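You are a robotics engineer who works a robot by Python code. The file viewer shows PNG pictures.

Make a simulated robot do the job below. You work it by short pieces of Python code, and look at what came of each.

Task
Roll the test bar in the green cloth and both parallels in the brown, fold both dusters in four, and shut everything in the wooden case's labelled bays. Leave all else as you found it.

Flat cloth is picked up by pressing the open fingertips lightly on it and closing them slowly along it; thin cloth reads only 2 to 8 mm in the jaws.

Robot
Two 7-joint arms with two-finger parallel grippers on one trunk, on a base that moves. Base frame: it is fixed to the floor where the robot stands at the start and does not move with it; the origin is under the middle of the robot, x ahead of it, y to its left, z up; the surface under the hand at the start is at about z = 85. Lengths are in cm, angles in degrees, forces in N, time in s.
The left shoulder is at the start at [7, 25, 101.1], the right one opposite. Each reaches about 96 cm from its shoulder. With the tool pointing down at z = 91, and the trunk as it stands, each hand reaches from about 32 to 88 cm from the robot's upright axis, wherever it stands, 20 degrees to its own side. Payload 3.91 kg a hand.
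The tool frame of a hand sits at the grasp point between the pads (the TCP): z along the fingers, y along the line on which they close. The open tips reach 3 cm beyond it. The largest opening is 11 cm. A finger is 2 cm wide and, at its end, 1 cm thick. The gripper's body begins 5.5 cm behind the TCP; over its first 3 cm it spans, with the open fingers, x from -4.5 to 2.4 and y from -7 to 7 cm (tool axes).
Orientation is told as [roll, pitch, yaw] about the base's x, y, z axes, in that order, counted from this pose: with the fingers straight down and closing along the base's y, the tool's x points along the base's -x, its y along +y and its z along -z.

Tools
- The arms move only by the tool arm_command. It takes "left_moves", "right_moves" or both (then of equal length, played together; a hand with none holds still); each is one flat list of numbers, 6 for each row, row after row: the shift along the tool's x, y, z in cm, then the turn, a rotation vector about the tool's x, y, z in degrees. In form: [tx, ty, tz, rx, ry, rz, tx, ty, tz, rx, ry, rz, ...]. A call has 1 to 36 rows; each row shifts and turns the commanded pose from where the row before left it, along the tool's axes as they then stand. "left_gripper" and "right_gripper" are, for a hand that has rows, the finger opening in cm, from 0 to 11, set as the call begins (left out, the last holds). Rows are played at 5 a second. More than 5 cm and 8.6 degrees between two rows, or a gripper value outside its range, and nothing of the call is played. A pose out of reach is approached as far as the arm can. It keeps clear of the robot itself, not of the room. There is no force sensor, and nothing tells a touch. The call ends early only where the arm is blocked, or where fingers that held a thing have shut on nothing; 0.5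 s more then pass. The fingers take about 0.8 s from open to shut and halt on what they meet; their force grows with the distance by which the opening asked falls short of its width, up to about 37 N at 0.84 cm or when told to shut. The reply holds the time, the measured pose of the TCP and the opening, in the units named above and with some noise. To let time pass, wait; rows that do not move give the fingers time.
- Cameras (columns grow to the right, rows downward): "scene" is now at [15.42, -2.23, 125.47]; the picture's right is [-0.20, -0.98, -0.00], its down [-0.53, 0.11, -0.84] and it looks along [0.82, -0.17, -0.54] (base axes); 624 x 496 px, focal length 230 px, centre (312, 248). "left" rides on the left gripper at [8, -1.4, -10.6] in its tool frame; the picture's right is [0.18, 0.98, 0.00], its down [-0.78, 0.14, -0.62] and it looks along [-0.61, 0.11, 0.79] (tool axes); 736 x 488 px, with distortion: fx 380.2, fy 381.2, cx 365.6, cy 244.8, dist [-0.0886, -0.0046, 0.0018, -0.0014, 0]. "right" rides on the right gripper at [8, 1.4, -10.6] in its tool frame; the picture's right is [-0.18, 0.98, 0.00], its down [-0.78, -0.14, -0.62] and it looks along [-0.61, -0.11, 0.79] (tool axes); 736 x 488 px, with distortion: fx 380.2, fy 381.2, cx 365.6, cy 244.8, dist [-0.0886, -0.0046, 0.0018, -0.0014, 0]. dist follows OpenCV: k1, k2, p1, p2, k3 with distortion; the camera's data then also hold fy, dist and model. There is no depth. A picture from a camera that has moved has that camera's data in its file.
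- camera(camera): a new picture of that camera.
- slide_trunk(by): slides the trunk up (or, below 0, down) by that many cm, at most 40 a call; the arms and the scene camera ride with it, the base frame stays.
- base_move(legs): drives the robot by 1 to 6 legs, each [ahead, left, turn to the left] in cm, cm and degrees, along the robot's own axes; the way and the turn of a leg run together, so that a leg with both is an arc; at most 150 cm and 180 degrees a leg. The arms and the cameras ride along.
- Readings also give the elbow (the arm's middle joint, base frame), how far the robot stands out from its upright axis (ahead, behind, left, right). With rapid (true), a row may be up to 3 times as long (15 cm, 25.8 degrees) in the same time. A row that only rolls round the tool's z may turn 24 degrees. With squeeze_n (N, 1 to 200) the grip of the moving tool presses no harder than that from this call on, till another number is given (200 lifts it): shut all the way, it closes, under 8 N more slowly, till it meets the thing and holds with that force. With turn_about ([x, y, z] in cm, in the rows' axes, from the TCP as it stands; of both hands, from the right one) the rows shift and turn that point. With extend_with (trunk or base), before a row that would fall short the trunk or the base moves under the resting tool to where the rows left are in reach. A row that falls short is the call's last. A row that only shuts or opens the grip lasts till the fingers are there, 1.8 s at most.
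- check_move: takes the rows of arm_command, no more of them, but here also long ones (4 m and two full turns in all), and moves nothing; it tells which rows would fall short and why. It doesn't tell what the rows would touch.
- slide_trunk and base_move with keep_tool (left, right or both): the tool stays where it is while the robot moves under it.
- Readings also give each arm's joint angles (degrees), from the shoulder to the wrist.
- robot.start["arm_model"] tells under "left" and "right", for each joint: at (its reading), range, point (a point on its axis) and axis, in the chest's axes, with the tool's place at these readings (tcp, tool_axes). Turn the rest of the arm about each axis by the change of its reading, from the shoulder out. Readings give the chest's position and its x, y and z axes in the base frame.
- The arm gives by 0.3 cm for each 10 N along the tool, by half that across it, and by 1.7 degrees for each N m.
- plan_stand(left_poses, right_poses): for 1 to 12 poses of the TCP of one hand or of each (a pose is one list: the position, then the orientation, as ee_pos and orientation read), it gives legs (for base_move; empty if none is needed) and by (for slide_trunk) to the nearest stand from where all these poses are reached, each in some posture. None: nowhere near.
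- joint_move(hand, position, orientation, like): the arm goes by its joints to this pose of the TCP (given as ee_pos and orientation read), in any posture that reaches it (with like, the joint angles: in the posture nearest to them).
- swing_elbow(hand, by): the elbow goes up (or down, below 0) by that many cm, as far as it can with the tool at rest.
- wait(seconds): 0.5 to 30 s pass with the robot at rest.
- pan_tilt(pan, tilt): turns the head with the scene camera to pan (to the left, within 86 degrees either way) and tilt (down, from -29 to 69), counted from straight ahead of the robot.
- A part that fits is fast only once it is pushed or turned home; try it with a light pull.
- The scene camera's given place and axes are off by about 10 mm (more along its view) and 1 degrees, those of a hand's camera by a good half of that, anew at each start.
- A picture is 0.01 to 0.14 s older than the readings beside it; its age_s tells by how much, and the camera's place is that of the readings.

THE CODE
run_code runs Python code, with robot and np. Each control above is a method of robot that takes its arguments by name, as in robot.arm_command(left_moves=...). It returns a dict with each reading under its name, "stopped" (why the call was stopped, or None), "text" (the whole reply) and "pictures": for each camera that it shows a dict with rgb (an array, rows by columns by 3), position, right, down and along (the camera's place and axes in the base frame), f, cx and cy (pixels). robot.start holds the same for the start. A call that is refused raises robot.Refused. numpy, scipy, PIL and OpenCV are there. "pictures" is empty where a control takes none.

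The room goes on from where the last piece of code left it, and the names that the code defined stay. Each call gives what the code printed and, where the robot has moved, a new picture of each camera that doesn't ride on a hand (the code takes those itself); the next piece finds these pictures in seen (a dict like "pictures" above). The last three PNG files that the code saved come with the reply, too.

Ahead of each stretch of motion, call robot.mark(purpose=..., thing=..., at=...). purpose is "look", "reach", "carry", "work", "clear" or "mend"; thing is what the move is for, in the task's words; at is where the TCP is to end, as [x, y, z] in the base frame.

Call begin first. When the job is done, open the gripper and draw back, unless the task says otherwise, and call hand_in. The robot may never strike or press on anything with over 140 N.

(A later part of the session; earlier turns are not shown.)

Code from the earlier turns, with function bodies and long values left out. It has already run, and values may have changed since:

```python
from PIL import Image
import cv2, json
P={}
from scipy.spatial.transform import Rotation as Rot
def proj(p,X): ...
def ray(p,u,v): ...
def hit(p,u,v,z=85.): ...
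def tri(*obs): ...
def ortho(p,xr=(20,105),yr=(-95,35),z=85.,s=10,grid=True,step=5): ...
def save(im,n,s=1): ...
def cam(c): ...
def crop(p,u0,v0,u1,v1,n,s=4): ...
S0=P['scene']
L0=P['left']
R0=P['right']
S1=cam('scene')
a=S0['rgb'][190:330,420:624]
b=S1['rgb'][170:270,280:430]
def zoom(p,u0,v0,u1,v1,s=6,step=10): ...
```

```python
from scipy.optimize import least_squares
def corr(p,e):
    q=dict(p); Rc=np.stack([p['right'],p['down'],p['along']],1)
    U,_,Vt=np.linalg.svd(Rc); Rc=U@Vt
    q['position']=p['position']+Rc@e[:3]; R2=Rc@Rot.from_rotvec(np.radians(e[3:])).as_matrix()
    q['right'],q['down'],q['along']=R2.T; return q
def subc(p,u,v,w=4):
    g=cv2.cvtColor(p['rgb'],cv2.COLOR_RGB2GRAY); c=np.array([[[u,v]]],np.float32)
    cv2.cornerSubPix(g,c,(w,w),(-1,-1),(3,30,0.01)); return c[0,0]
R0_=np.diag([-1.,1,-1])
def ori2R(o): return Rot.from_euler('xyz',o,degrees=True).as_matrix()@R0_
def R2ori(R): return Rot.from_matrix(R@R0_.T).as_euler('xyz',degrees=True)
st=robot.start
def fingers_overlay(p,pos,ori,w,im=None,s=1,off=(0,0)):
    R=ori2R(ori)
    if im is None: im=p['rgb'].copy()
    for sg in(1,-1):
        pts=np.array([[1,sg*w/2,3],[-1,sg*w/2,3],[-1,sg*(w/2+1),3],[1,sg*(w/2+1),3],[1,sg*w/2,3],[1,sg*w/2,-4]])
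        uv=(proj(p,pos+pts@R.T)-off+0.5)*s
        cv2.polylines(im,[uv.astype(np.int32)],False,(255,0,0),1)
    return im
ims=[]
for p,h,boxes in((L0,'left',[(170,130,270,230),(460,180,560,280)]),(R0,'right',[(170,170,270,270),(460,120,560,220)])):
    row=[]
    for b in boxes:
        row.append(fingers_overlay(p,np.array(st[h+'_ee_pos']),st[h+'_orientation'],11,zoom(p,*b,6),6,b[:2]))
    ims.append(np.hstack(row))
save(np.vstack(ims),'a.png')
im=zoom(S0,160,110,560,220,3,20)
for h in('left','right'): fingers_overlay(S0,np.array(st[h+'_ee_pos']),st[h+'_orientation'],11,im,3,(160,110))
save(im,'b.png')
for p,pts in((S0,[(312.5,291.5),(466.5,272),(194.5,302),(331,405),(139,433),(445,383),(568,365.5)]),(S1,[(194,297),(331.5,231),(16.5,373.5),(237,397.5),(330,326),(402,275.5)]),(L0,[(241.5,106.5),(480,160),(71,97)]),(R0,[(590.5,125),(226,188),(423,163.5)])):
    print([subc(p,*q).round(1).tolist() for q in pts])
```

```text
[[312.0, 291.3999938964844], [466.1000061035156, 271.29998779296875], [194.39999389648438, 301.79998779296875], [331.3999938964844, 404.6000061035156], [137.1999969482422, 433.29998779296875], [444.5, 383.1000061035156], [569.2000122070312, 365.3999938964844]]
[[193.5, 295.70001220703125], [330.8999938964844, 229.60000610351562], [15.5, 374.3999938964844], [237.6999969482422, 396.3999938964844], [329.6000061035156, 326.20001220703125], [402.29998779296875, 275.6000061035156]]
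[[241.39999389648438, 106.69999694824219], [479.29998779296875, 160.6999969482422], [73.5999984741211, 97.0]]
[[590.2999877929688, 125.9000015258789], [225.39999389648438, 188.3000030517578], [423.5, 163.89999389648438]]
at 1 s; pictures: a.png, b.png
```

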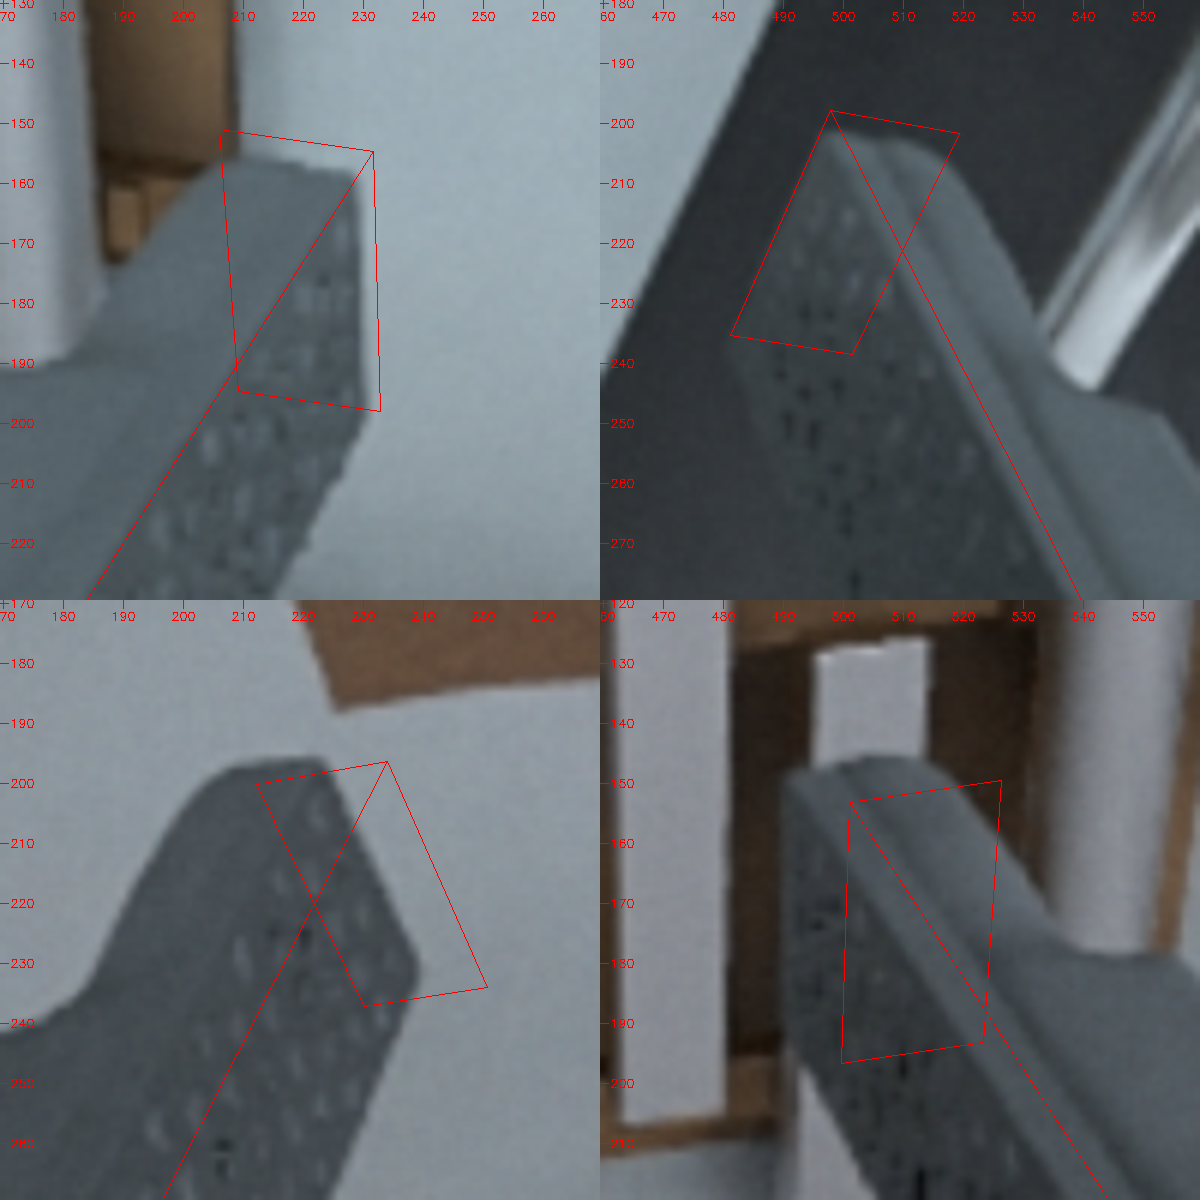

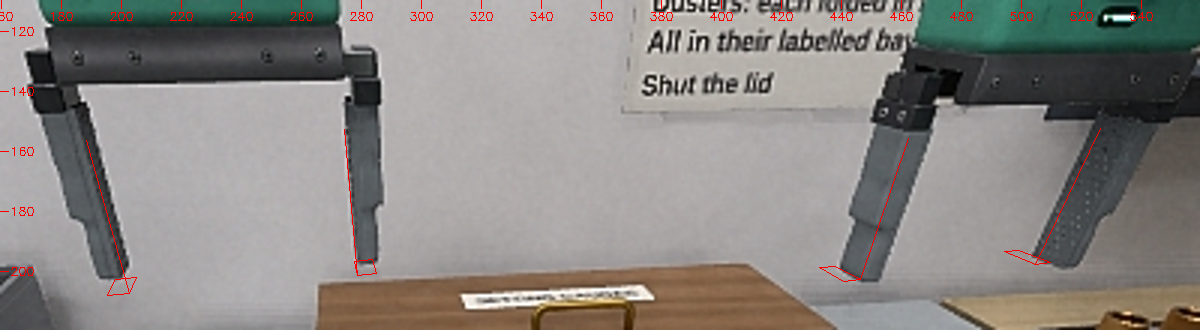

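```python
PICS={'S0':(S0,'scene'),'S1':(S1,'scene'),'L0':(L0,'left'),'R0':(R0,'right')}
OBS={ # name:(ontable,{pic:uv})
'gFR':(1,{'S0':(312,291.4),'S1':(193.8,296.3),'L0':(241.4,106.7),'R0':(590.3,125.5)}),
'gFL':(1,{'S0':(194.4,301.8),'S1':(15.8,374),'L0':(479.5,160.5)}),
'gNR':(1,{'S0':(331.4,404.6),'S1':(237.5,396.6)}),
'bFR':(1,{'S0':(466.1,271.5),'S1':(331,230),'R0':(225.4,188.3)}),
'bFL':(1,{'L0':(71.5,97),'R0':(423.3,163.7)}),
'bNL':(1,{'S0':(444.5,383.1),'S1':(329.6,326.2)}),
'bNR':(1,{'S0':(569,365.4),'S1':(402.3,275.6)}),
'cBFL':(1,{'S0':(266.7,252.8),'L0':(318,253),'R0':(639,241.5)}),
'cTFL':(0,{'S0':(264.5,230.3),'L0':(312.3,294),'R0':(671.5,280.5)}),
'cBFR':(1,{'S0':(431.5,240.7),'R0':(266,286)}),
'pRnr':(0,{'S0':(387,299),'L0':(76,10.5),'R0':(460,76)}),
'pRnl':(0,{'S0':(379,300),'L0':(94.5,11.5),'R0':(480.5,74)}),
'pRfr':(0,{'S0':(364.5,260.5),'L0':(97.5,152),'R0':(463,207)}),
'pRfl':(0,{'S0':(357,261.3),'L0':(115,154),'R0':(480.5,205.5)}),
'pMnr':(0,{'S0':(363,283.3),'L0':(116,73.5),'R0':(495,128)}),
'pMnl':(0,{'S0':(355.5,284),'L0':(135.5,75),'R0':(514,125.5)}),
'pMfr':(0,{'S0':(345.7,250),'L0':(135.5,199),'R0':(491,240)}),
'pMfl':(0,{'S0':(339,250.5),'L0':(151.5,201),'R0':(506.5,238)}),
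'hfR':(0,{'S0':(369,219.3),'L0':(52.5,264.5)}),
'rackNL':(0,{'S0':(332,303),'L0':(206,55),'R0':(566,88)}),
'rackNR':(0,{'S0':(391.5,295),'L0':(66,37.5),'R0':(428,106.5)}),
}
def tp(h,r,v): return np.array(r[h+'_ee_pos'])+ori2R(r[h+'_orientation'])@np.array(v)
KN=[('L0',tp('left',st,[1,-5.5,3]),(229.5,158),1),('L0',tp('left',st,[-1,-5.5,3]),(230.5,200),1.5),('L0',tp('left',st,[1,5.5,3]),(496.5,201),1),('L0',tp('left',st,[-1,5.5,3]),(480,238),1.5),
('R0',tp('right',st,[1,-5.5,3]),(223,195.5),1),('R0',tp('right',st,[-1,-5.5,3]),(240,232),1.5),('R0',tp('right',st,[1,5.5,3]),(490,148),1),('R0',tp('right',st,[-1,5.5,3]),(489.3,191),1.5),
('S0',tp('left',st,[1,6,3]),(197.3,202.5),2),('S0',tp('left',st,[1,-6,3]),(282,197.3),2),('S0',tp('right',st,[1,6,3]),(449.5,203.3),2),('S0',tp('right',st,[1,-6,3]),(514,198.7),2)]
CI={'scene':0,'left':1,'right':2}
def BA(verbose=True):
    names=list(OBS)
    X0=[]
    for n in names:
        t,o=OBS[n]; k=list(o)
        X0.append(hit(PICS[k[0]][0],*o[k[0]]) if t else tri(*[(PICS[a][0],*o[a]) for a in k])[0])
    pk=list(PICS)
    x0=np.r_[np.zeros(18),85.,np.zeros(6*len(pk)),np.ravel(X0)]
    def f(x):
        E=x[:18].reshape(3,6); zt=x[18]; D=x[19:19+6*len(pk)].reshape(-1,6); X=x[19+6*len(pk):].reshape(-1,3)
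        Q={k:corr(PICS[k][0],E[CI[PICS[k][1]]]+D[i]) for i,k in enumerate(pk)}
        Qk={k:corr(PICS[k][0],E[CI[PICS[k][1]]]) for i,k in enumerate(pk)}
        r=[E[0]/[.6,.6,1,.6,.6,.6],E[1]/[.35,.35,.5,.4,.4,.4],E[2]/[.35,.35,.5,.4,.4,.4],[(zt-85)/0.6],(D/[.15,.15,.15,.2,.2,.2]).ravel()]
        for n,Xi in zip(names,X):
            t,o=OBS[n]
            if t: r.append([(Xi[2]-zt-0.1)/0.05])
            for k,uv in o.items(): r.append((proj(Q[k],Xi)-uv)/0.7)
        for k,Xi,uv,s in KN: r.append((proj(Qk[k],Xi)-uv)/s)
        return np.concatenate(r)
    s=least_squares(f,x0,loss='soft_l1')
    E=s.x[:18].reshape(3,6); X=s.x[19+6*len(pk):].reshape(-1,3)
    if verbose:
        print('E',E.round(2),'zt',s.x[18].round(2),'cost',s.cost)
        for n,Xi in zip(names,X): print(n,Xi.round(2))
    return E,s.x[18],dict(zip(names,X))
E,ZT,PT=BA()
def C(p,c): return corr(p,E[CI[c]])
s0=C(S0,'scene');s1=C(S1,'scene');l0=C(L0,'left');r0=C(R0,'right')
zl=PT['cTFL'][2]
for n,uv in dict(TFR=(438.5,219),TBR=(408.5,197.3),TBL=(265.7,204),hL=(338,221),hR=(369,219.3)).items(): print(n,hit(s0,*uv,zl).round(2))
print('hbar',tri((s0,369.5,210.5),(l0,40,281)))
print('bar near',tri((s0,348.3,298.5),(l0,163,26),(r0,550,72.5)))
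print('table far',hit(s0,219,224,ZT),hit(s0,473,210,ZT),'near',hit(s0,116,464,ZT))
```

```text
E [[ 0.13  0.29  1.01  0.21 -0.35 -0.87]
 [ 0.05 -0.09  0.02  0.11  0.08  0.05]
 [ 0.48  0.11  0.09 -0.03 -0.17  0.7 ]] zt 84.85 cost 14.533137723517203
gFR [ 57.03 -10.89  84.94]
gFL [58.62 16.73 84.95]
gNR [31.87 -8.99 84.95]
bFR [ 57.09 -54.37  84.95]
bFL [ 58.48 -30.33  84.96]
bNL [ 31.49 -28.46  84.95]
bNR [ 30.04 -52.58  84.95]
cBFL [75.92 -0.57 84.95]
cTFL [76.07 -0.5  92.82]
cBFR [ 73.78 -55.12  84.95]
pRnr [ 48.59 -26.09  87.77]
pRnl [ 48.62 -24.14  87.82]
pRfr [ 63.35 -26.49  87.95]
pRfl [ 63.38 -24.43  87.96]
pMnr [ 54.32 -22.75  87.84]
pMnl [ 54.33 -20.77  87.82]
pMfr [ 69.06 -23.09  87.88]
pMfl [ 69.07 -21.12  87.89]
hfR [ 76.63 -32.61  93.28]
rackNL [ 52.11 -14.42  85.31]
rackNR [ 51.72 -29.19  85.57]
TFR [ 74.28 -55.58  92.82]
TBR [ 94.   -56.6   92.82]
TBL [96.45 -1.3  92.82]
hL [ 78.48 -23.22  92.82]
hR [ 77.94 -33.34  92.82]
hbar (array([ 76.57, -32.29,  96.43]), array([0.1, 0.1]))
bar near (array([ 49.4 , -17.36,  88.53]), array([0.32, 0.16, 0.29]))
table far [99.42132618 16.85828716 84.84726974] [ 94.35420259 -89.79156528  84.84726974] near [30.51845149 20.17520419 84.84726974]
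at 1 s; pictures: none, as the robot has not moved
```

```python
robot.mark(purpose='look',thing='room between the robot and the bench',at=[45.5,-35.3,114.8])
r=robot.pan_tilt(pan=-5,tilt=66)
S2=cam('scene'); print({k:v for k,v in S2.items() if k!='rgb'})
save(zoom(S2,0,0,624,496,2,50),'a.png')
```

```text
{'position': array([ 11.96,  -0.71, 120.48]), 'right': array([-0.0857, -0.9963, -0.001 ]), 'down': array([-0.9117,  0.0788, -0.4032]), 'along': array([ 0.4018, -0.0337, -0.9151]), 'f': 229.8, 'cx': 312.0, 'cy': 248.0, 'age_s': 0.134}
at 3 s; pictures: scene, a.png
```

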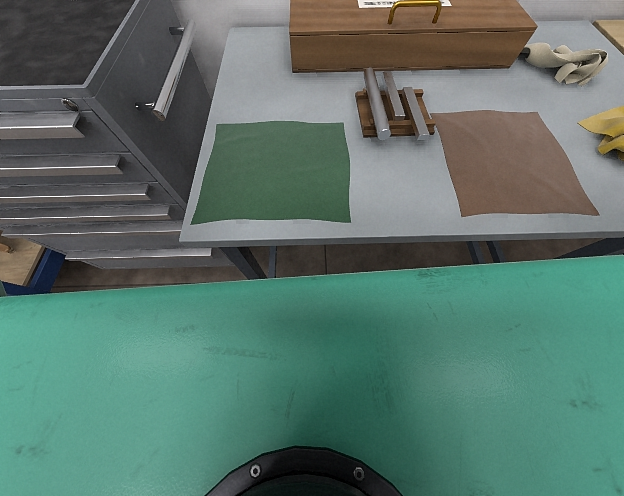

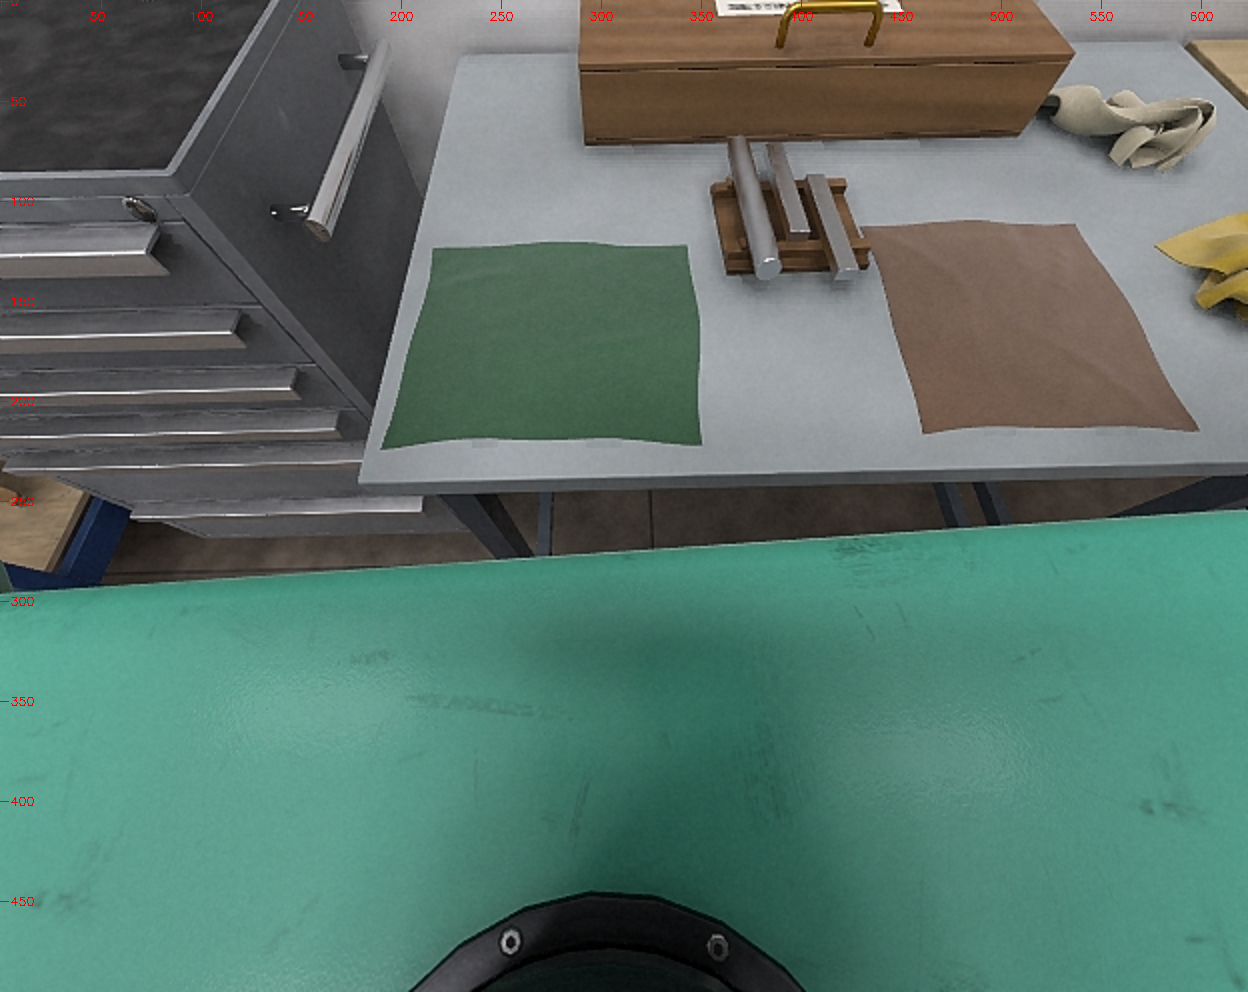

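```python
s2=C(S2,'scene')
# chest front edge: line seen in S2 and S1
for z in (106,108,110,112,114):
    print(z,hit(s2,0,296,z).round(1),hit(s2,623,255,z).round(1),hit(s1,300,492,z).round(1),hit(s1,402,371,z).round(1))
AM=robot.start['arm_model']
def fk(h,q,full=False):
    m=AM[h]; R=np.eye(3); t=np.zeros(3); pts=[];axs=[]
    for i in range(7):
        a=np.array(m['axis'][i]);a=a/np.linalg.norm(a); p=np.array(m['point'][i])
        pts.append(R@p+t); axs.append(R@a)
        Ri=Rot.from_rotvec(a*np.radians(q[i]-m['at'][i])).as_matrix()
        t=t+R@(p-Ri@p); R=R@Ri
    pos=R@np.array(m['tcp'])+t; Rt=R@np.array(m['tool_axes']).T
    return (pos,Rt,np.array(pts),np.array(axs)) if full else (pos,Rt)
def ik(h,pos,R,q0,chest=(0.4,-0.1,101.1),yaw=0,w=0.002):
    Rz=Rot.from_euler('z',yaw,degrees=True).as_matrix()
    p=Rz.T@(np.array(pos)-np.array(chest)); Rr=Rz.T@R
    lo,hi=np.array(AM[h]['range']).T; q0=np.clip(q0,lo+1.01,hi-1.01)
    def f(q):
        a,b=fk(h,q); return np.r_[a-p,Rot.from_matrix(b@Rr.T).as_rotvec()*30,w*(q-q0)]
    s=least_squares(f,q0,bounds=(lo+1,hi-1))
    a,b,pts,_=fk(h,s.x,True)
    return s.x,np.linalg.norm(s.fun[:6]),pts@Rz.T+np.array(chest)
LAST=r
for h in('left','right'):
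    a,b,pts,ax=fk(h,[0]*7,True); print(h,pts.round(1),a.round(1),b.round(2))
def RR(yaw=0,pitch=0,roll=0):
    # yaw about the vertical first, then lean: pitch>0 points the fingers to -x, roll>0 to +y
    return (Rot.from_euler('x',roll,degrees=True)*Rot.from_euler('y',pitch,degrees=True)*Rot.from_euler('z',yaw,degrees=True)).as_matrix()@R0_
print(RR(0,30)[:,2],RR(0,0,30)[:,2])
# wall from the sign corners
save(np.hstack([zoom(S0,360,15,460,160,5),zoom(S1,175,0,275,145,5)]),'a.png')
```

```text
106 [ 16.3  17.2 106. ] [ 16.2 -20.8 106. ] [ 15.3  -8.5 106. ] [ 15.1 -18.5 106. ]
108 [ 15.6  14.5 108. ] [ 15.6 -17.8 108. ] [ 15.   -8.4 108. ] [ 14.9 -17.3 108. ]
110 [ 15.   11.8 110. ] [ 15.  -14.9 110. ] [ 14.8  -8.3 110. ] [ 14.7 -16.  110. ]
112 [ 14.4   9.1 112. ] [ 14.4 -11.9 112. ] [ 14.6  -8.1 112. ] [ 14.5 -14.8 112. ]
114 [ 13.8   6.4 114. ] [ 13.8  -8.9 114. ] [ 14.4  -8.  114. ] [ 14.3 -13.6 114. ]
left [[  6.6  17.6   0. ]
 [  6.6  25.1   0. ]
 [  6.7  25.1 -12. ]
 [  8.8  25.1 -40. ]
 [  6.8  25.1 -51.8]
 [  6.9  25.  -77. ]
 [  6.9  25.  -82.5]] [  7.  25. -96.] [[-1. -0.  0.]
 [-0.  1. -0.]
 [-0. -0. -1.]]
right [[  6.6 -17.3   0.1]
 [  6.6 -24.9   0.1]
 [  6.7 -24.9 -11.9]
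 [  8.8 -24.9 -39.9]
 [  6.8 -24.9 -51.8]
 [  6.9 -25.  -76.9]
 [  6.9 -25.  -82.4]] [  6.9 -25.  -95.9] [[-1.  0.  0.]
 [ 0.  1. -0.]
 [-0. -0. -1.]]
[-0.5        0.        -0.8660254] [ 0.         0.5       -0.8660254]
at 3 s; pictures: a.png
```

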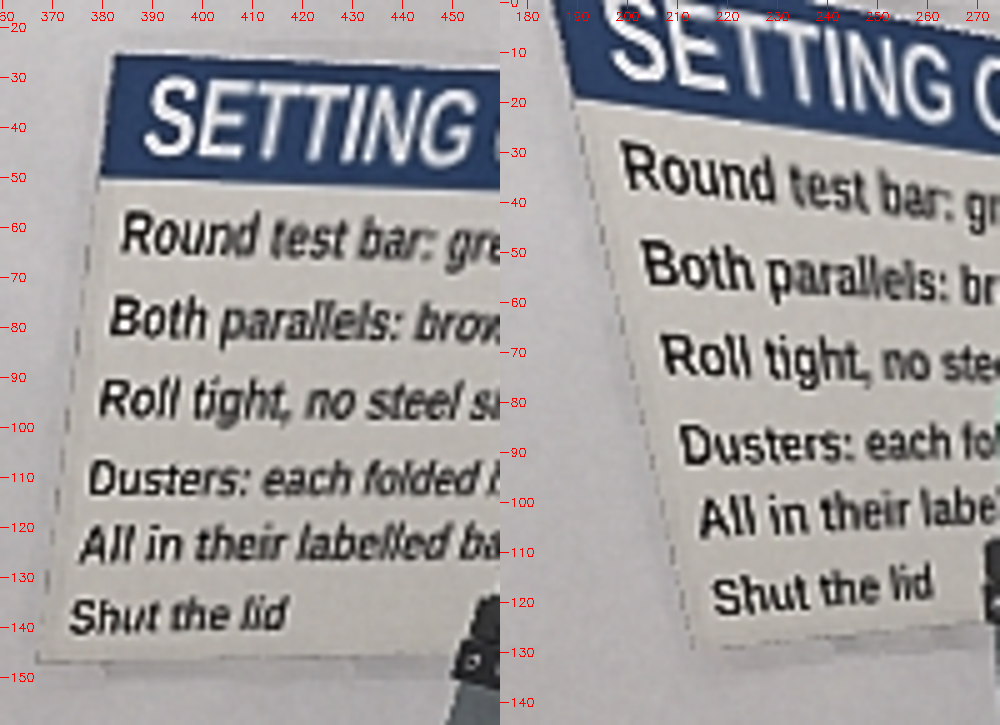

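```python
from scipy.spatial.transform import Slerp
from scipy.interpolate import PchipInterpolator
def meas(n=5):
    rs=[robot.camera(camera='scene') for _ in range(n)]
    o={}
    for h in('left','right'):
        o[h]=(np.mean([r[h+'_ee_pos'] for r in rs],0),Rot.from_matrix([ori2R(r[h+'_orientation']) for r in rs]).mean().as_matrix())
        o[h+'_w']=np.mean([r[h+'_width'] for r in rs]); o[h+'_q']=np.mean([r[h+'_joint angles'] for r in rs],0)
    o['chest']=np.mean([r['chest position'] for r in rs],0); o['base']=np.mean([r['robot x, y, heading'] for r in rs],0); o['rs']=rs
    return o
CMD={}
def sync(hs=('left','right'),n=6):
    m=meas(n)
    for h in hs: CMD[h]=m[h]
    return m
m=sync()
print(np.std([r['left_ee_pos'] for r in m['rs']],0),np.std([r['left_orientation'] for r in m['rs']],0),m['chest'],m['base'])
def path(start,wps,n=None,v=3.0,w=6.5,smooth=True,ease=True):
    P_=[np.array(start[0],float)]+[np.array(p,float) for p,_ in wps]; Rs=[start[1]]
    for _,R in wps: Rs.append(Rs[-1] if R is None else R)
    c=[0]
    for i in range(1,len(P_)):
        rv=np.degrees(Rot.from_matrix(Rs[i-1].T@Rs[i]).magnitude())
        c.append(c[-1]+max(np.linalg.norm(P_[i]-P_[i-1])/v,rv/w,1e-3))
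    c=np.array(c); need=max(1,int(np.ceil(c[-1]*(1.2 if ease else 1))))
    if n is None: return need
    t=np.arange(1,n+1)/n
    if ease and n>=5:
        tt=(np.arange(n)+0.5)/n; sp=np.minimum(1,np.minimum(tt,1-tt)/0.16+0.15); t=np.cumsum(sp)/sp.sum()
    s=np.minimum(t*c[-1],c[-1])
    pos=PchipInterpolator(c,np.array(P_))(s) if smooth and len(c)>2 else np.stack([np.interp(s,c,np.array(P_)[:,k]) for k in range(3)],1)
    return list(zip(pos,Slerp(c,Rot.from_matrix(Rs))(s).as_matrix()))
def rows(start,poses):
    out=[];p,R=start
    for q,Q in poses:
        out+=list(R.T@(q-p))+list(np.degrees(Rot.from_matrix(R.T@Q).as_rotvec())); p,R=q,Q
    return [float(x) for x in out]
def show(r):
    s=f"t={r['time']} stopped={r['stopped']}"
    for h in('left','right'):
        d=np.array(r[h+'_ee_pos'])-CMD[h][0]; a=np.degrees(Rot.from_matrix(ori2R(r[h+'_orientation'])@CMD[h][1].T).as_rotvec())
        s+=f"\n {h[0].upper()} {r[h+'_ee_pos']} {r[h+'_orientation']} w={r[h+'_width']} dev={d.round(2)} {a.round(1)} q={np.round(r[h+'_joint angles']).astype(int).tolist()} el={np.round(r[h+'_elbow']).tolist()}"
    extra=[l for l in r['text'].split('\n') if not any(l.startswith(k) for k in('time','left_','right_','trunk travel','robot x','stands out','chest','head pan'))]
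    print(s,'chest',r['chest position'],extra if extra else '')
def go(L=None,R=None,gl=None,gr=None,v=3.0,w=6.5,n=None,check=False,smooth=True,ease=True,quiet=False,**kw):
    global LAST
    W={h:x for h,x in(('left',L),('right',R)) if x is not None}
    W={h:(x if len(x) else [(CMD[h][0],None)]) for h,x in W.items()}
    if n is None: n=max(path(CMD[h],x,None,v,w,smooth,ease) for h,x in W.items())
    PP={h:path(CMD[h],x,n,v,w,smooth,ease) for h,x in W.items()}
    if check:
        k=int(np.ceil(n/36)); idx=list(range(n-1,-1,-k))[::-1]
        r=robot.check_move(**{h+'_moves':rows(CMD[h],[PP[h][i] for i in idx]) for h in W})
        print(n,'rows;',[l for l in r['text'].split('\n') if not any(l.startswith(k) for k in('time','left_','right_','trunk travel','robot x','stands out','chest','head pan'))]); return r
    for i in range(0,n,36):
        a={h+'_moves':rows(CMD[h],PP[h][i:i+36]) for h in W}
        if gl is not None: a['left_gripper']=float(gl)
        if gr is not None: a['right_gripper']=float(gr)
        r=robot.arm_command(**a,**kw); LAST=r
        for h in W: CMD[h]=PP[h][i:i+36][-1]
        if r['stopped']: show(r); raise RuntimeError('stopped: '+str(r['stopped']))
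    if not quiet: show(r)
    return r
def cc(c): return C(cam(c),c)
print('cabinet top corner',tri((s0,73,290),(s2,85,87),(l0,668,188)),'rail end',tri((s0,139,301),(s2,159,115),(l0,570,183)))
save(np.hstack([zoom(S2,345,55,445,150,7),zoom(S1,185,228,285,323,7)]),'a.png')
zb=87.3
print('bar axis L0',hit(l0,164,26,zb).round(2),hit(l0,175,180,zb).round(2),' R0',hit(r0,549.5,72,zb).round(2),hit(r0,543,175,zb).round(2))
print('bar widths',hit(l0,153,70,zb)-hit(l0,179.5,73,zb),hit(r0,534.5,110,zb)-hit(r0,560.5,108,zb))
print('near face centre',tri((s0,348.5,302.6),(s2,383.7,134.5),(s1,233.5,292.5),(l0,164,24.5),(r0,550,69.5)))
```

```text
Traceback (most recent call last):
  File "code9", line 17, in <module>
    m=sync()
  File "code9", line 14, in sync
    m=meas(n)
  File "code9", line 8, in meas
    o[h]=(np.mean([r[h+'_ee_pos'] for r in rs],0),Rot.from_matrix([ori2R(r[h+'_orientation']) for r in rs]).mean().as_matrix())
                   ~^^^^^^^^^^^^^
KeyError: 'left_ee_pos'
at 3 s; pictures: none, as the robot has not moved
```

```python
r=robot.camera(camera='left'); print({k:v for k,v in r.items() if k!='pictures'})
r=robot.check_move(left_moves=[0,0,1,0,0,0]); print({k:v for k,v in r.items() if k!='pictures'})
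print(LAST['text'])
for i in range(4): print(cam('left')['position'],cam('left')['along'])
```

```text
{'stopped': None, 'text': 'taken', 'taken': ''}
{'stopped': None, 'text': 'every row is in reach', 'every row is in reach': ''}
time: 2.8
left_ee_pos: [50.26, 1.49, 115.31]
left_orientation: [-0.2, 0.1, -0.2]
left_width: 11.0
left_joint angles: [114.8, 15.8, -71.5, 86.0, -65.6, 114.8, -100.5]
left_elbow: [42.11, 34.0, 118.09]
right_ee_pos: [45.57, -35.28, 114.77]
right_orientation: [0.1, 0.1, 0.3]
right_width: 11.0
right_joint angles: [137.9, 59.8, -99.4, 102.6, -58.1, 115.3, -132.2]
right_elbow: [21.9, -58.6, 117.11]
trunk travel left (down, up): [-44.6, 49.4]
robot x, y, heading: [-0.4, -0.02, 0.3]
stands out: [55.0, 29.0, 42.0, 67.0]
chest position: [0.37, -0.12, 101.13]
chest axes: [[1.0, 0.0, -0.0035], [0.0, 1.0, 0.0013], [0.0035, -0.0013, 1.0]]
head pan, tilt: [-4.9, 66.0]
[4.2180e+01 9.0000e-02 1.2601e+02] [ 0.6062  0.1051 -0.7884]
[4.2180e+01 9.0000e-02 1.2601e+02] [ 0.6062  0.1051 -0.7884]
[4.2180e+01 9.0000e-02 1.2601e+02] [ 0.6062  0.1051 -0.7884]
[4.2180e+01 9.0000e-02 1.2601e+02] [ 0.6062  0.1051 -0.7884]
at 3 s; pictures: scene
```

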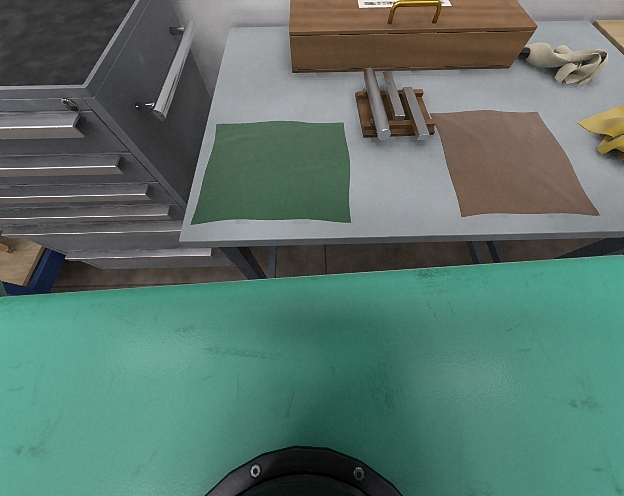

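```python
def pose(r,h): return (np.array(r[h+'_ee_pos'],float),ori2R(r[h+'_orientation']))
def sync(hs=('left','right')):
    for h in hs: CMD[h]=pose(LAST,h)
sync()
def path(start,wps,n=None,v=3.0,w=6.5,smooth=True,ease=True):
    P_=[np.array(start[0],float)]+[np.array(p,float) for p,_ in wps]; Rs=[start[1]]
    for _,R in wps: Rs.append(Rs[-1] if R is None else R)
    c=[0]
    for i in range(1,len(P_)):
        rv=np.degrees(Rot.from_matrix(Rs[i-1].T@Rs[i]).magnitude())
        c.append(c[-1]+max(np.linalg.norm(P_[i]-P_[i-1])/v,rv/w,1e-3))
    c=np.array(c); need=max(1,int(np.ceil(c[-1]*(1.2 if ease else 1))))
    if n is None: return need
    t=np.arange(1,n+1)/n
    if ease and n>=5:
        tt=(np.arange(n)+0.5)/n; sp=np.minimum(1,np.minimum(tt,1-tt)/0.16+0.15); t=np.cumsum(sp)/sp.sum()
    s=np.minimum(t*c[-1],c[-1])
    pos=PchipInterpolator(c,np.array(P_))(s) if smooth and len(c)>2 else np.stack([np.interp(s,c,np.array(P_)[:,k]) for k in range(3)],1)
    return list(zip(pos,Slerp(c,Rot.from_matrix(Rs))(s).as_matrix()))
def rows(start,poses):
    out=[];p,R=start
    for q,Q in poses:
        out+=list(R.T@(q-p))+list(np.degrees(Rot.from_matrix(R.T@Q).as_rotvec())); p,R=q,Q
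    return [float(x) for x in out]
SKIP=('time','left_','right_','trunk travel','robot x','stands out','chest','head pan')
def show(r):
    s=f"t={r['time']} stopped={r['stopped']}"
    for h in('left','right'):
        d=np.array(r[h+'_ee_pos'])-CMD[h][0]; a=np.degrees(Rot.from_matrix(ori2R(r[h+'_orientation'])@CMD[h][1].T).as_rotvec())
        s+=f"\n {h[0].upper()} {r[h+'_ee_pos']} {r[h+'_orientation']} w={r[h+'_width']} dev={d.round(2)} {a.round(1)} q={np.round(r[h+'_joint angles']).astype(int).tolist()} el={np.round(r[h+'_elbow']).astype(int).tolist()}"
    extra=[l for l in r['text'].split('\n') if not l.startswith(SKIP)]
    print(s,'chest',r['chest position'],extra if extra else '')
def play(PP,gl=None,gr=None,quiet=False,**kw):
    global LAST
    n=len(next(iter(PP.values())))
    for i in range(0,n,36):
        a={h+'_moves':rows(CMD[h],PP[h][i:i+36]) for h in PP}
        if gl is not None: a['left_gripper']=float(gl)
        if gr is not None: a['right_gripper']=float(gr)
        r=robot.arm_command(**a,**kw); LAST=r
        for h in PP: CMD[h]=PP[h][i:i+36][-1]
        if r['stopped']: show(r); raise RuntimeError('stopped: '+str(r['stopped']))
    if not quiet: show(r)
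    return r
def go(L=None,R=None,gl=None,gr=None,v=3.0,w=6.5,n=None,check=False,smooth=True,ease=True,quiet=False,**kw):
    W={h:x for h,x in(('left',L),('right',R)) if x is not None}
    W={h:(x if len(x) else [(CMD[h][0],None)]) for h,x in W.items()}
    if n is None: n=max(path(CMD[h],x,None,v,w,smooth,ease) for h,x in W.items())
    PP={h:path(CMD[h],x,n,v,w,smooth,ease) for h,x in W.items()}
    if check:
        k=int(np.ceil(n/36)); idx=list(range(n-1,-1,-k))[::-1]
        r=robot.check_move(**{h+'_moves':rows(CMD[h],[PP[h][i] for i in idx]) for h in W})
        print(n,'rows;',r['text']); return r
    return play(PP,gl,gr,quiet,**kw)
def cc(c): return C(cam(c),c)
print('cabinet top corner',tri((s0,73,290),(s2,85,87),(l0,668,188)),'rail end',tri((s0,139,301),(s2,159,115),(l0,570,183)))
save(np.hstack([zoom(S2,345,55,445,150,7),zoom(S1,185,228,285,323,7)]),'a.png')
zb=87.3
print('bar axis L0',hit(l0,164,26,zb).round(2),hit(l0,175,180,zb).round(2),' R0',hit(r0,549.5,72,zb).round(2),hit(r0,543,175,zb).round(2))
print('bar widths',hit(l0,153,70,zb)-hit(l0,179.5,73,zb),hit(r0,534.5,110,zb)-hit(r0,560.5,108,zb))
print('near face centre',tri((s0,348.5,302.6),(s2,383.7,134.5),(s1,233.5,292.5),(l0,164,24.5),(r0,550,69.5)))
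```

```text
cabinet top corner (array([53.13, 32.33, 96.12]), array([0.37, 0.46, 0.8 ])) rail end (array([58.3 , 27.33, 87.48]), array([0.08, 0.09, 0.11]))
bar axis L0 [ 49.56 -17.67  87.3 ] [ 66.17 -18.2   87.3 ]  R0 [ 49.5  -17.12  87.3 ] [ 61.04 -16.92  87.3 ]
bar widths [ 0.04325286 -2.6892876   0.        ] [-1.98366059e-01 -2.75674532e+00 -1.42108547e-14]
near face centre (array([ 49.21, -17.34,  87.81]), array([0.09, 0.08, 0.04, 0.14, 0.11]))
at 3 s; pictures: a.png
```

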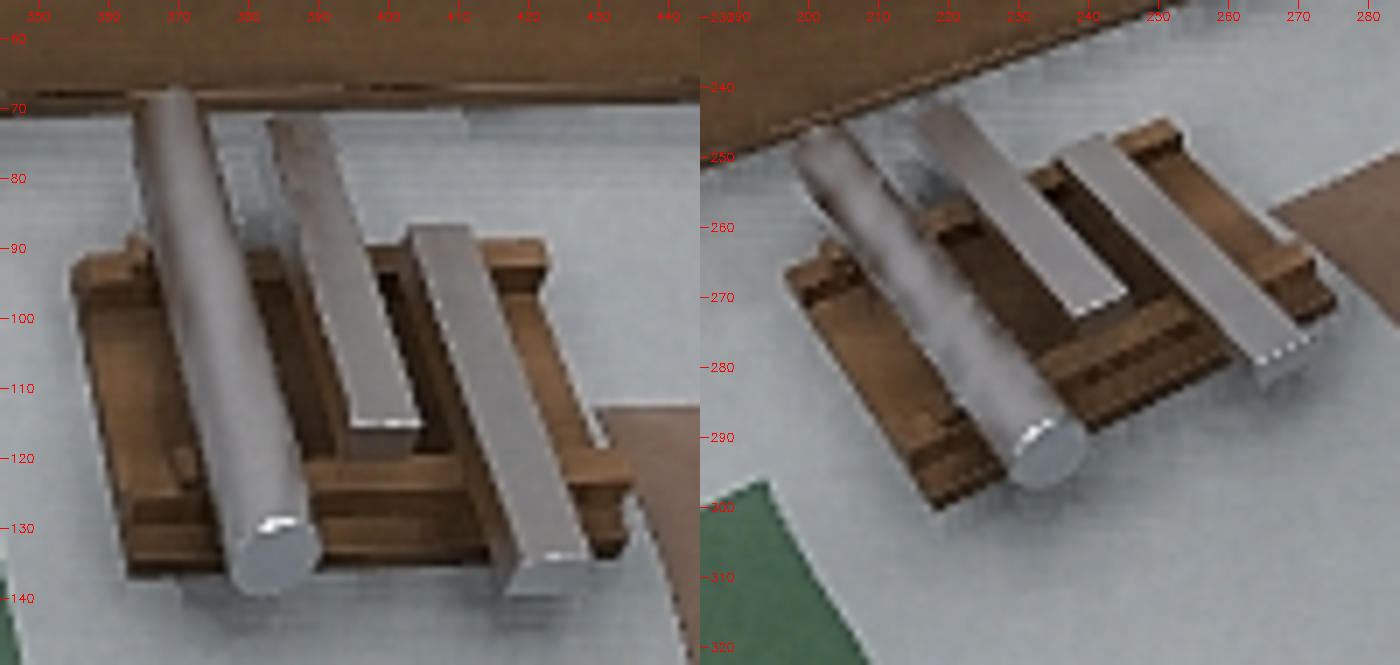

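```python
print('far top',hit(s2,369.5,67.3,89.0),hit(s0,328.3,248.5,89.0))
robot.mark(purpose='reach',thing='test bar',at=[59.2,-17.6,89.8])
LAST=robot.pan_tilt(pan=0,tilt=46)
go(R=[((55,-21,103),RR(-1)),((59.2,-17.6,96),RR(-1.5))],gr=4.0)
R1=cam('right'); r1=C(R1,'right')
im=zoom(R1,0,0,736,488,2,50)
fingers_overlay(r1,*[LAST['right_ee_pos'],LAST['right_orientation']],4.0,im,2)
def mk(im,p,X,s=1,off=(0,0),c=(255,0,0)):
    for x in np.atleast_2d(X):
        u,v=(proj(p,x)-off+0.5)*s; cv2.drawMarker(im,(int(u),int(v)),c,cv2.MARKER_CROSS,10,1)
    return im
mk(im,r1,[PT[k] for k in PT if k[0]=='p']+[[x,-17.35-(x-49.2)*0.026+d,87.7] for x in (55,59.2,64,69.2) for d in(-1.3,1.3)],2)
save(im,'a.png')
```

```text
far top [ 68.70678246 -17.63401522  89.        ] [ 69.29131471 -17.90647904  89.        ]
t=7.6 stopped=None
 L [50.21, 1.51, 115.31] [-0.2, 0.1, -0.2] w=11.0 dev=[-0.05  0.02  0.  ] [0. 0. 0.] q=[115, 16, -71, 86, -66, 115, -100] el=[42, 34, 118]
 R [59.08, -17.55, 96.16] [0.1, 0.0, -1.3] w=4.03 dev=[-0.12  0.05  0.16] [ 0.1 -0.   0.2] q=[118, 37, -108, 97, -68, 87, -122] el=[37, -47, 116] chest [0.42, -0.07, 101.09] ["right joints allow a turn about the tool's z of: [310.0, -50.0]"]
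at 8 s; pictures: scene, a.png
```

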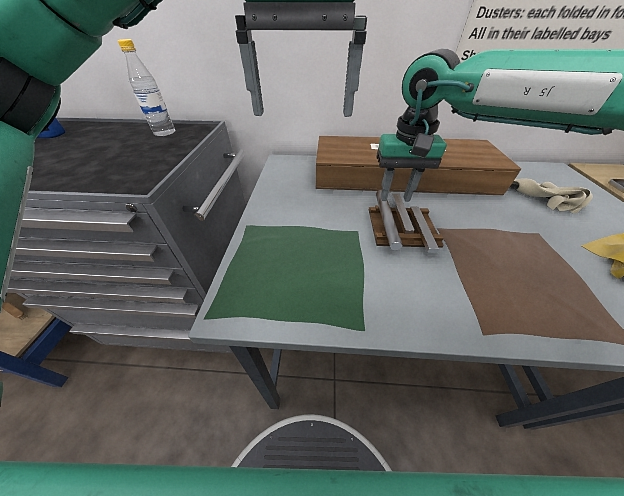

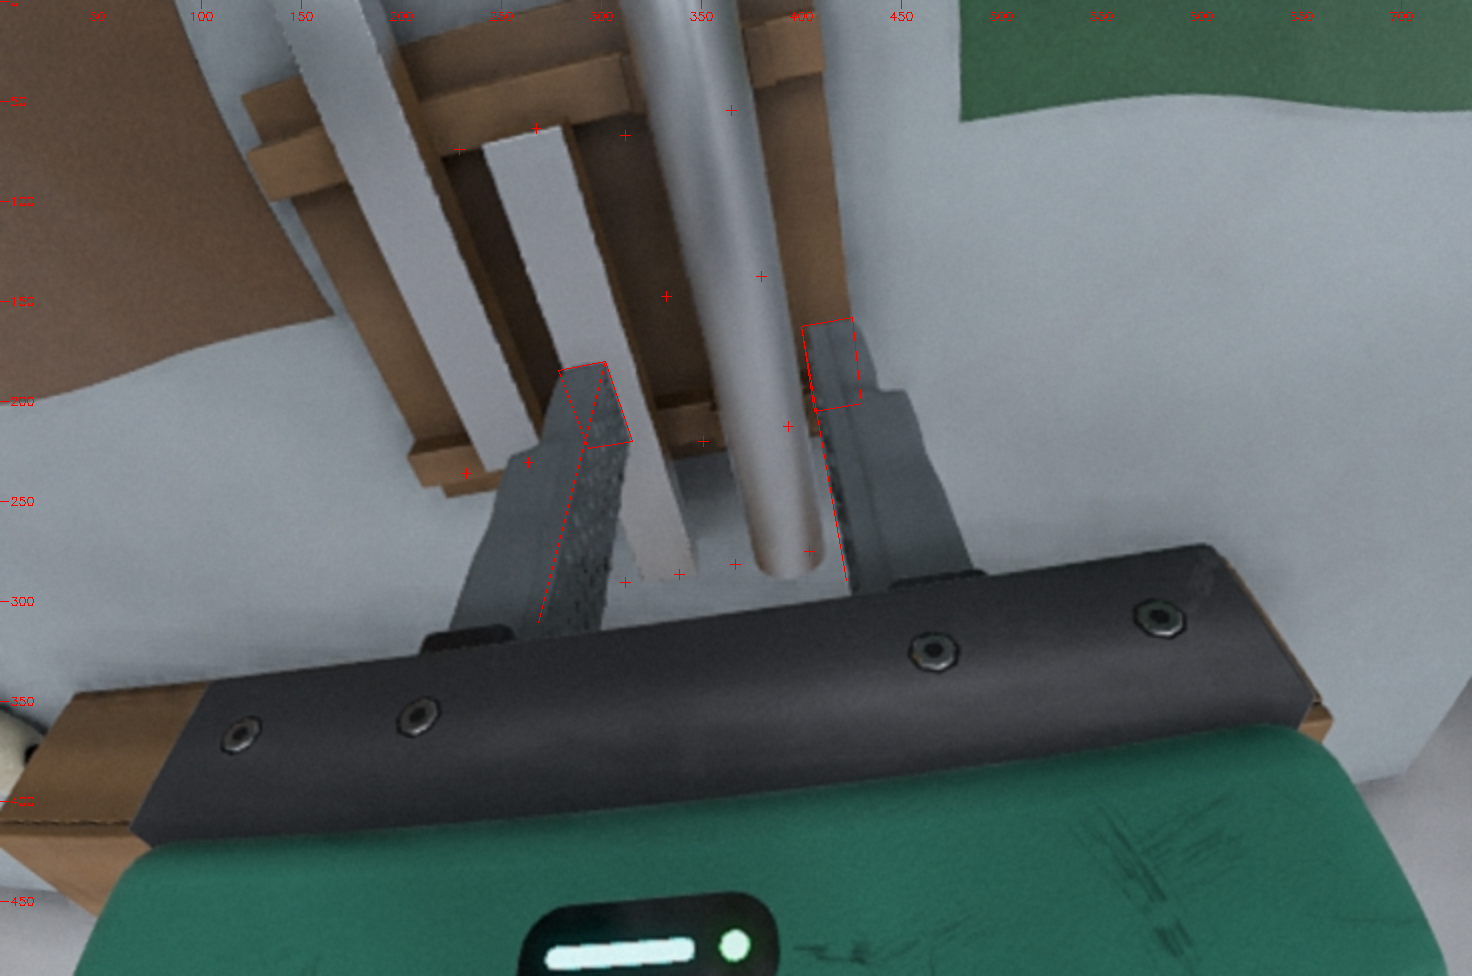

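```python
PICS['R1']=(R1,'right'); PICS['S2']=(S2,'scene'); S3=seen['scene']; PICS['S3']=(S3,'scene')
for k,uv in dict(gFR=(479.5,60),bFL=(166.5,157),pRfr=(242.5,235.5),pRfl=(268,222+3),pMnr=(240.5,72),pMnl=(280,62.5),pMfr=(321,289),pMfl=(347,285),rackNR=(120.5,47.5),cBFL=(607,273)).items():
    if k not in('pRfl','cBFL'): OBS[k][1]['R1']=uv
for k,uv in dict(gFR=(343,122.3),gFL=(216,124),gNR=(351,222),bFR=(537,112),bNL=(461,216),bNR=(599.5,214.5),cBFL=(292.5,72),cBFR=(510,66.5)).items(): OBS[k][1]['S2']=tuple(subc(S2,*uv,3))
for k,uv in dict(gFR=(358.5,231.5),gFL=(246,225.5),gNR=(364.5,330.5),bFR=(538.5,233.5),bNL=(483.5,334.5)).items(): OBS[k][1]['S3']=tuple(subc(S3,*uv,3))
OBS['gNL']=(1,{'S0':(137.5,433.2),'S2':tuple(subc(S2,191,224,3)),'S3':tuple(subc(S3,204,319,3))})
KN+=[('R1',tp('right',LAST,[1,-2.01,3]),(302,180.5),1),('R1',tp('right',LAST,[1,2.01,3]),(400.5,162),1)]
E,ZT,PT=BA()
r1=C(R1,'right'); r0=C(R0,'right'); l0=C(L0,'left'); s0=C(S0,'scene'); s2=C(S2,'scene'); s3=C(S3,'scene')
for z in (87.4,87.7):
    print(z,'bar',hit(r1,309,0,z).round(2),hit(r1,368,0,z).round(2),hit(r1,373,270,z).round(2),hit(r1,411,270,z).round(2),'end',hit(r1,395,289,z+1.3).round(2))
print('parM',hit(r1,240.5,72,87.8).round(2),hit(r1,280,62.5,87.8).round(2),hit(r1,321,289,87.8).round(2),hit(r1,347,285,87.8).round(2))
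print('gFR',hit(r1,479.5,60,ZT).round(2),'bFL',hit(r1,166.5,157,ZT).round(2))
print('base front',hit(s3,312,415,25),hit(s3,312,415,35))
```

```text
E [[ 0.22  0.41  0.95  0.35 -0.54 -0.79]
 [ 0.04 -0.09  0.02  0.13  0.12  0.03]
 [ 0.43  0.09  0.09 -0.13 -0.01  0.79]] zt 84.91 cost 22.648173298329
gFR [ 57.   -10.68  85.  ]
gFL [58.56 16.93 85.  ]
gNR [31.84 -8.86 85.01]
bFR [ 57.09 -54.14  85.01]
bFL [ 58.45 -30.15  85.01]
bNL [ 31.51 -28.23  85.01]
bNR [ 30.12 -52.31  85.01]
cBFL [75.91 -0.32 85.01]
cTFL [76.03 -0.28 92.9 ]
cBFR [ 73.72 -54.86  85.  ]
pRnr [ 48.6  -25.94  87.77]
pRnl [ 48.63 -23.99  87.82]
pRfr [ 63.41 -26.3   87.93]
pRfl [ 63.4  -24.25  87.97]
pMnr [ 54.34 -22.57  87.83]
pMnl [ 54.38 -20.59  87.8 ]
pMfr [ 69.08 -22.88  87.85]
pMfl [ 69.06 -20.96  87.9 ]
hfR [ 76.65 -32.39  93.32]
rackNL [ 52.1  -14.24  85.33]
rackNR [ 51.78 -29.07  85.62]
gNL [33.41 18.89 85.01]
87.4 bar [ 52.22 -18.14  87.4 ] [ 52.8  -15.59  87.4 ] [ 68.54 -18.6   87.4 ] [ 69.12 -16.04  87.4 ] end [ 69.38 -17.3   88.7 ]
87.7 bar [ 52.21 -18.1   87.7 ] [ 52.77 -15.59  87.7 ] [ 68.27 -18.55  87.7 ] [ 68.85 -16.04  87.7 ] end [ 69.08 -17.27  89.  ]
parM [ 54.39 -22.17  87.8 ] [ 54.43 -20.18  87.8 ] [ 69.13 -22.44  87.8 ] [ 69.15 -20.57  87.8 ]
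gFR [ 57.05 -10.23  84.91] bFL [ 58.52 -29.8   84.91]
base front [28.72650862 -0.24358635 25.        ] [27.31069089 -0.24675955 35.        ]
at 8 s; pictures: none, as the robot has not moved
```

```python
go(R=[((59.2,-17.05,93),RR(-1.7)),((59.2,-17.05,89.7),RR(-1.7))],gr=3.6,v=1.6)
go(R=[],gr=0,n=1,squeeze_n=35)
R2=cam('right'); save(R2['rgb'],'a.png',1.5)
```

```text
t=9.1 stopped=None
 L [50.2, 1.51, 115.32] [-0.2, 0.1, -0.2] w=11.0 dev=[-0.06  0.02  0.01] [0. 0. 0.] q=[115, 16, -71, 86, -65, 115, -100] el=[42, 34, 118]
 R [59.1, -17.07, 89.81] [0.2, 0.0, -1.4] w=3.61 dev=[-0.1  -0.02  0.11] [ 0.2 -0.   0.3] q=[114, 36, -110, 99, -72, 82, -120] el=[38, -47, 114] chest [0.42, -0.06, 101.02] ["right joints allow a turn about the tool's z of: [300.0, -50.0]"]
t=9.6 stopped=None
 L [50.22, 1.52, 115.31] [-0.2, 0.1, -0.2] w=11.0 dev=[-0.04  0.03  0.  ] [0. 0. 0.] q=[115, 16, -71, 86, -65, 115, -100] el=[42, 34, 118]
 R [59.11, -17.0, 89.83] [0.2, 0.1, -1.7] w=2.44 dev=[-0.09  0.05  0.13] [ 0.2  0.1 -0. ] q=[114, 36, -110, 99, -72, 82, -120] el=[38, -47, 114] chest [0.43, -0.06, 101.02] ["right joints allow a turn about the tool's z of: [300.0, -50.0]"]
at 10 s; pictures: scene, a.png
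```

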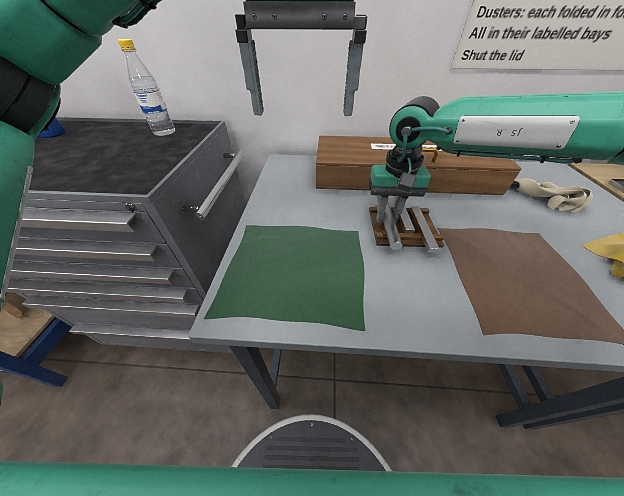

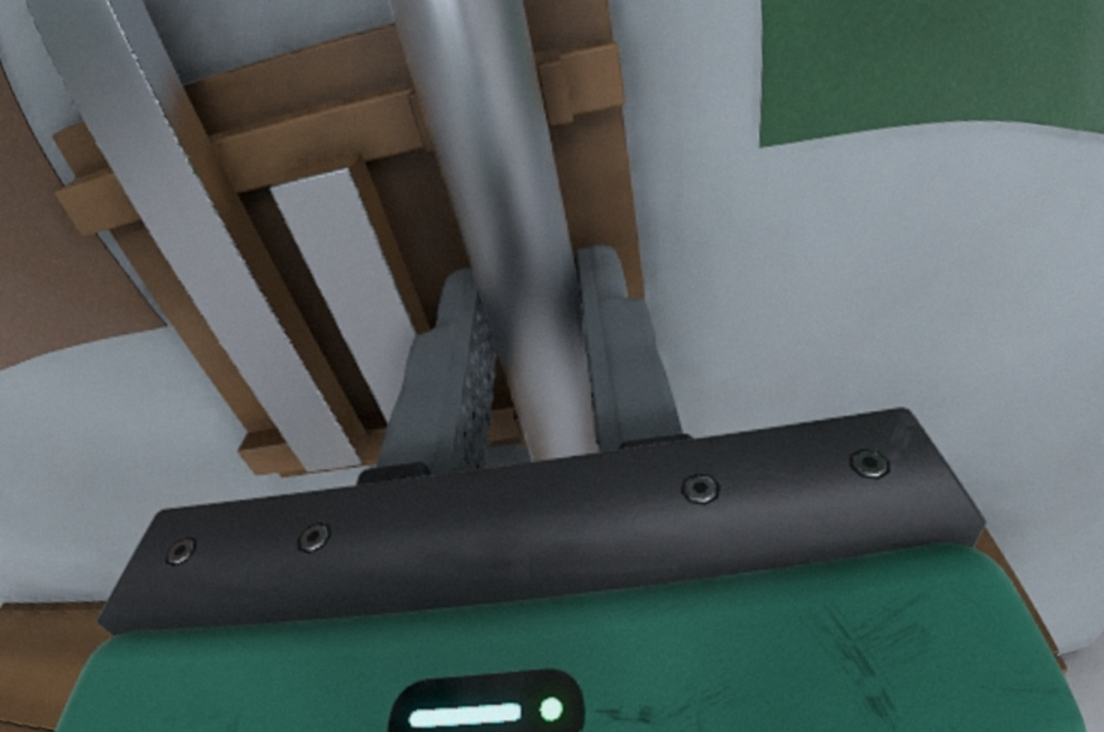

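```python
YG=-4.3
robot.mark(purpose='carry',thing='test bar',at=[49.8,4.3,88.5])
Lw=[((52,14,112),RR(-2)),((55,23,103),RR(YG)),((55.5,23.5,101),RR(YG))]
Rw=[((59.2,-17.05,93.5),RR(-1.7)),((56,-10,96),RR(-35)),((51,1,94),RR(-85)),((49.8,4.3,89.2),RR(-90+YG))]
go(L=Lw,R=Rw,check=True)
go(L=Lw,R=Rw,gl=5.0,v=2.6)
R3=cc('right'); L3=cc('left'); S=cc('scene')
save(np.vstack([R3['rgb'],L3['rgb']]),'a.png',1.3)
save(ortho(S,(25,70),(-20,30),z=86.9,s=20),'b.png')
```

```text
20 rows; every row is in reach
t=14.7 stopped=None
 L [55.32, 23.58, 101.06] [-0.1, 0.0, -4.3] w=5.01 dev=[-0.18  0.08  0.06] [-0.1  0.  -0. ] q=[116, 47, -95, 102, -70, 100, -128] el=[33, 53, 113]
 R [49.68, 4.43, 89.29] [-0.2, -0.1, -94.1] w=2.44 dev=[-0.12  0.13  0.09] [-0.1  0.2  0.2] q=[124, 8, -117, 101, -58, 66, -8] el=[41, -29, 123] chest [0.44, 0.11, 101.13] ["left joints allow a turn about the tool's z of: [40.0, -320.0]", "right joints allow a turn about the tool's z of: [210.0, -170.0]"]
at 15 s; pictures: scene, a.png, b.png
```

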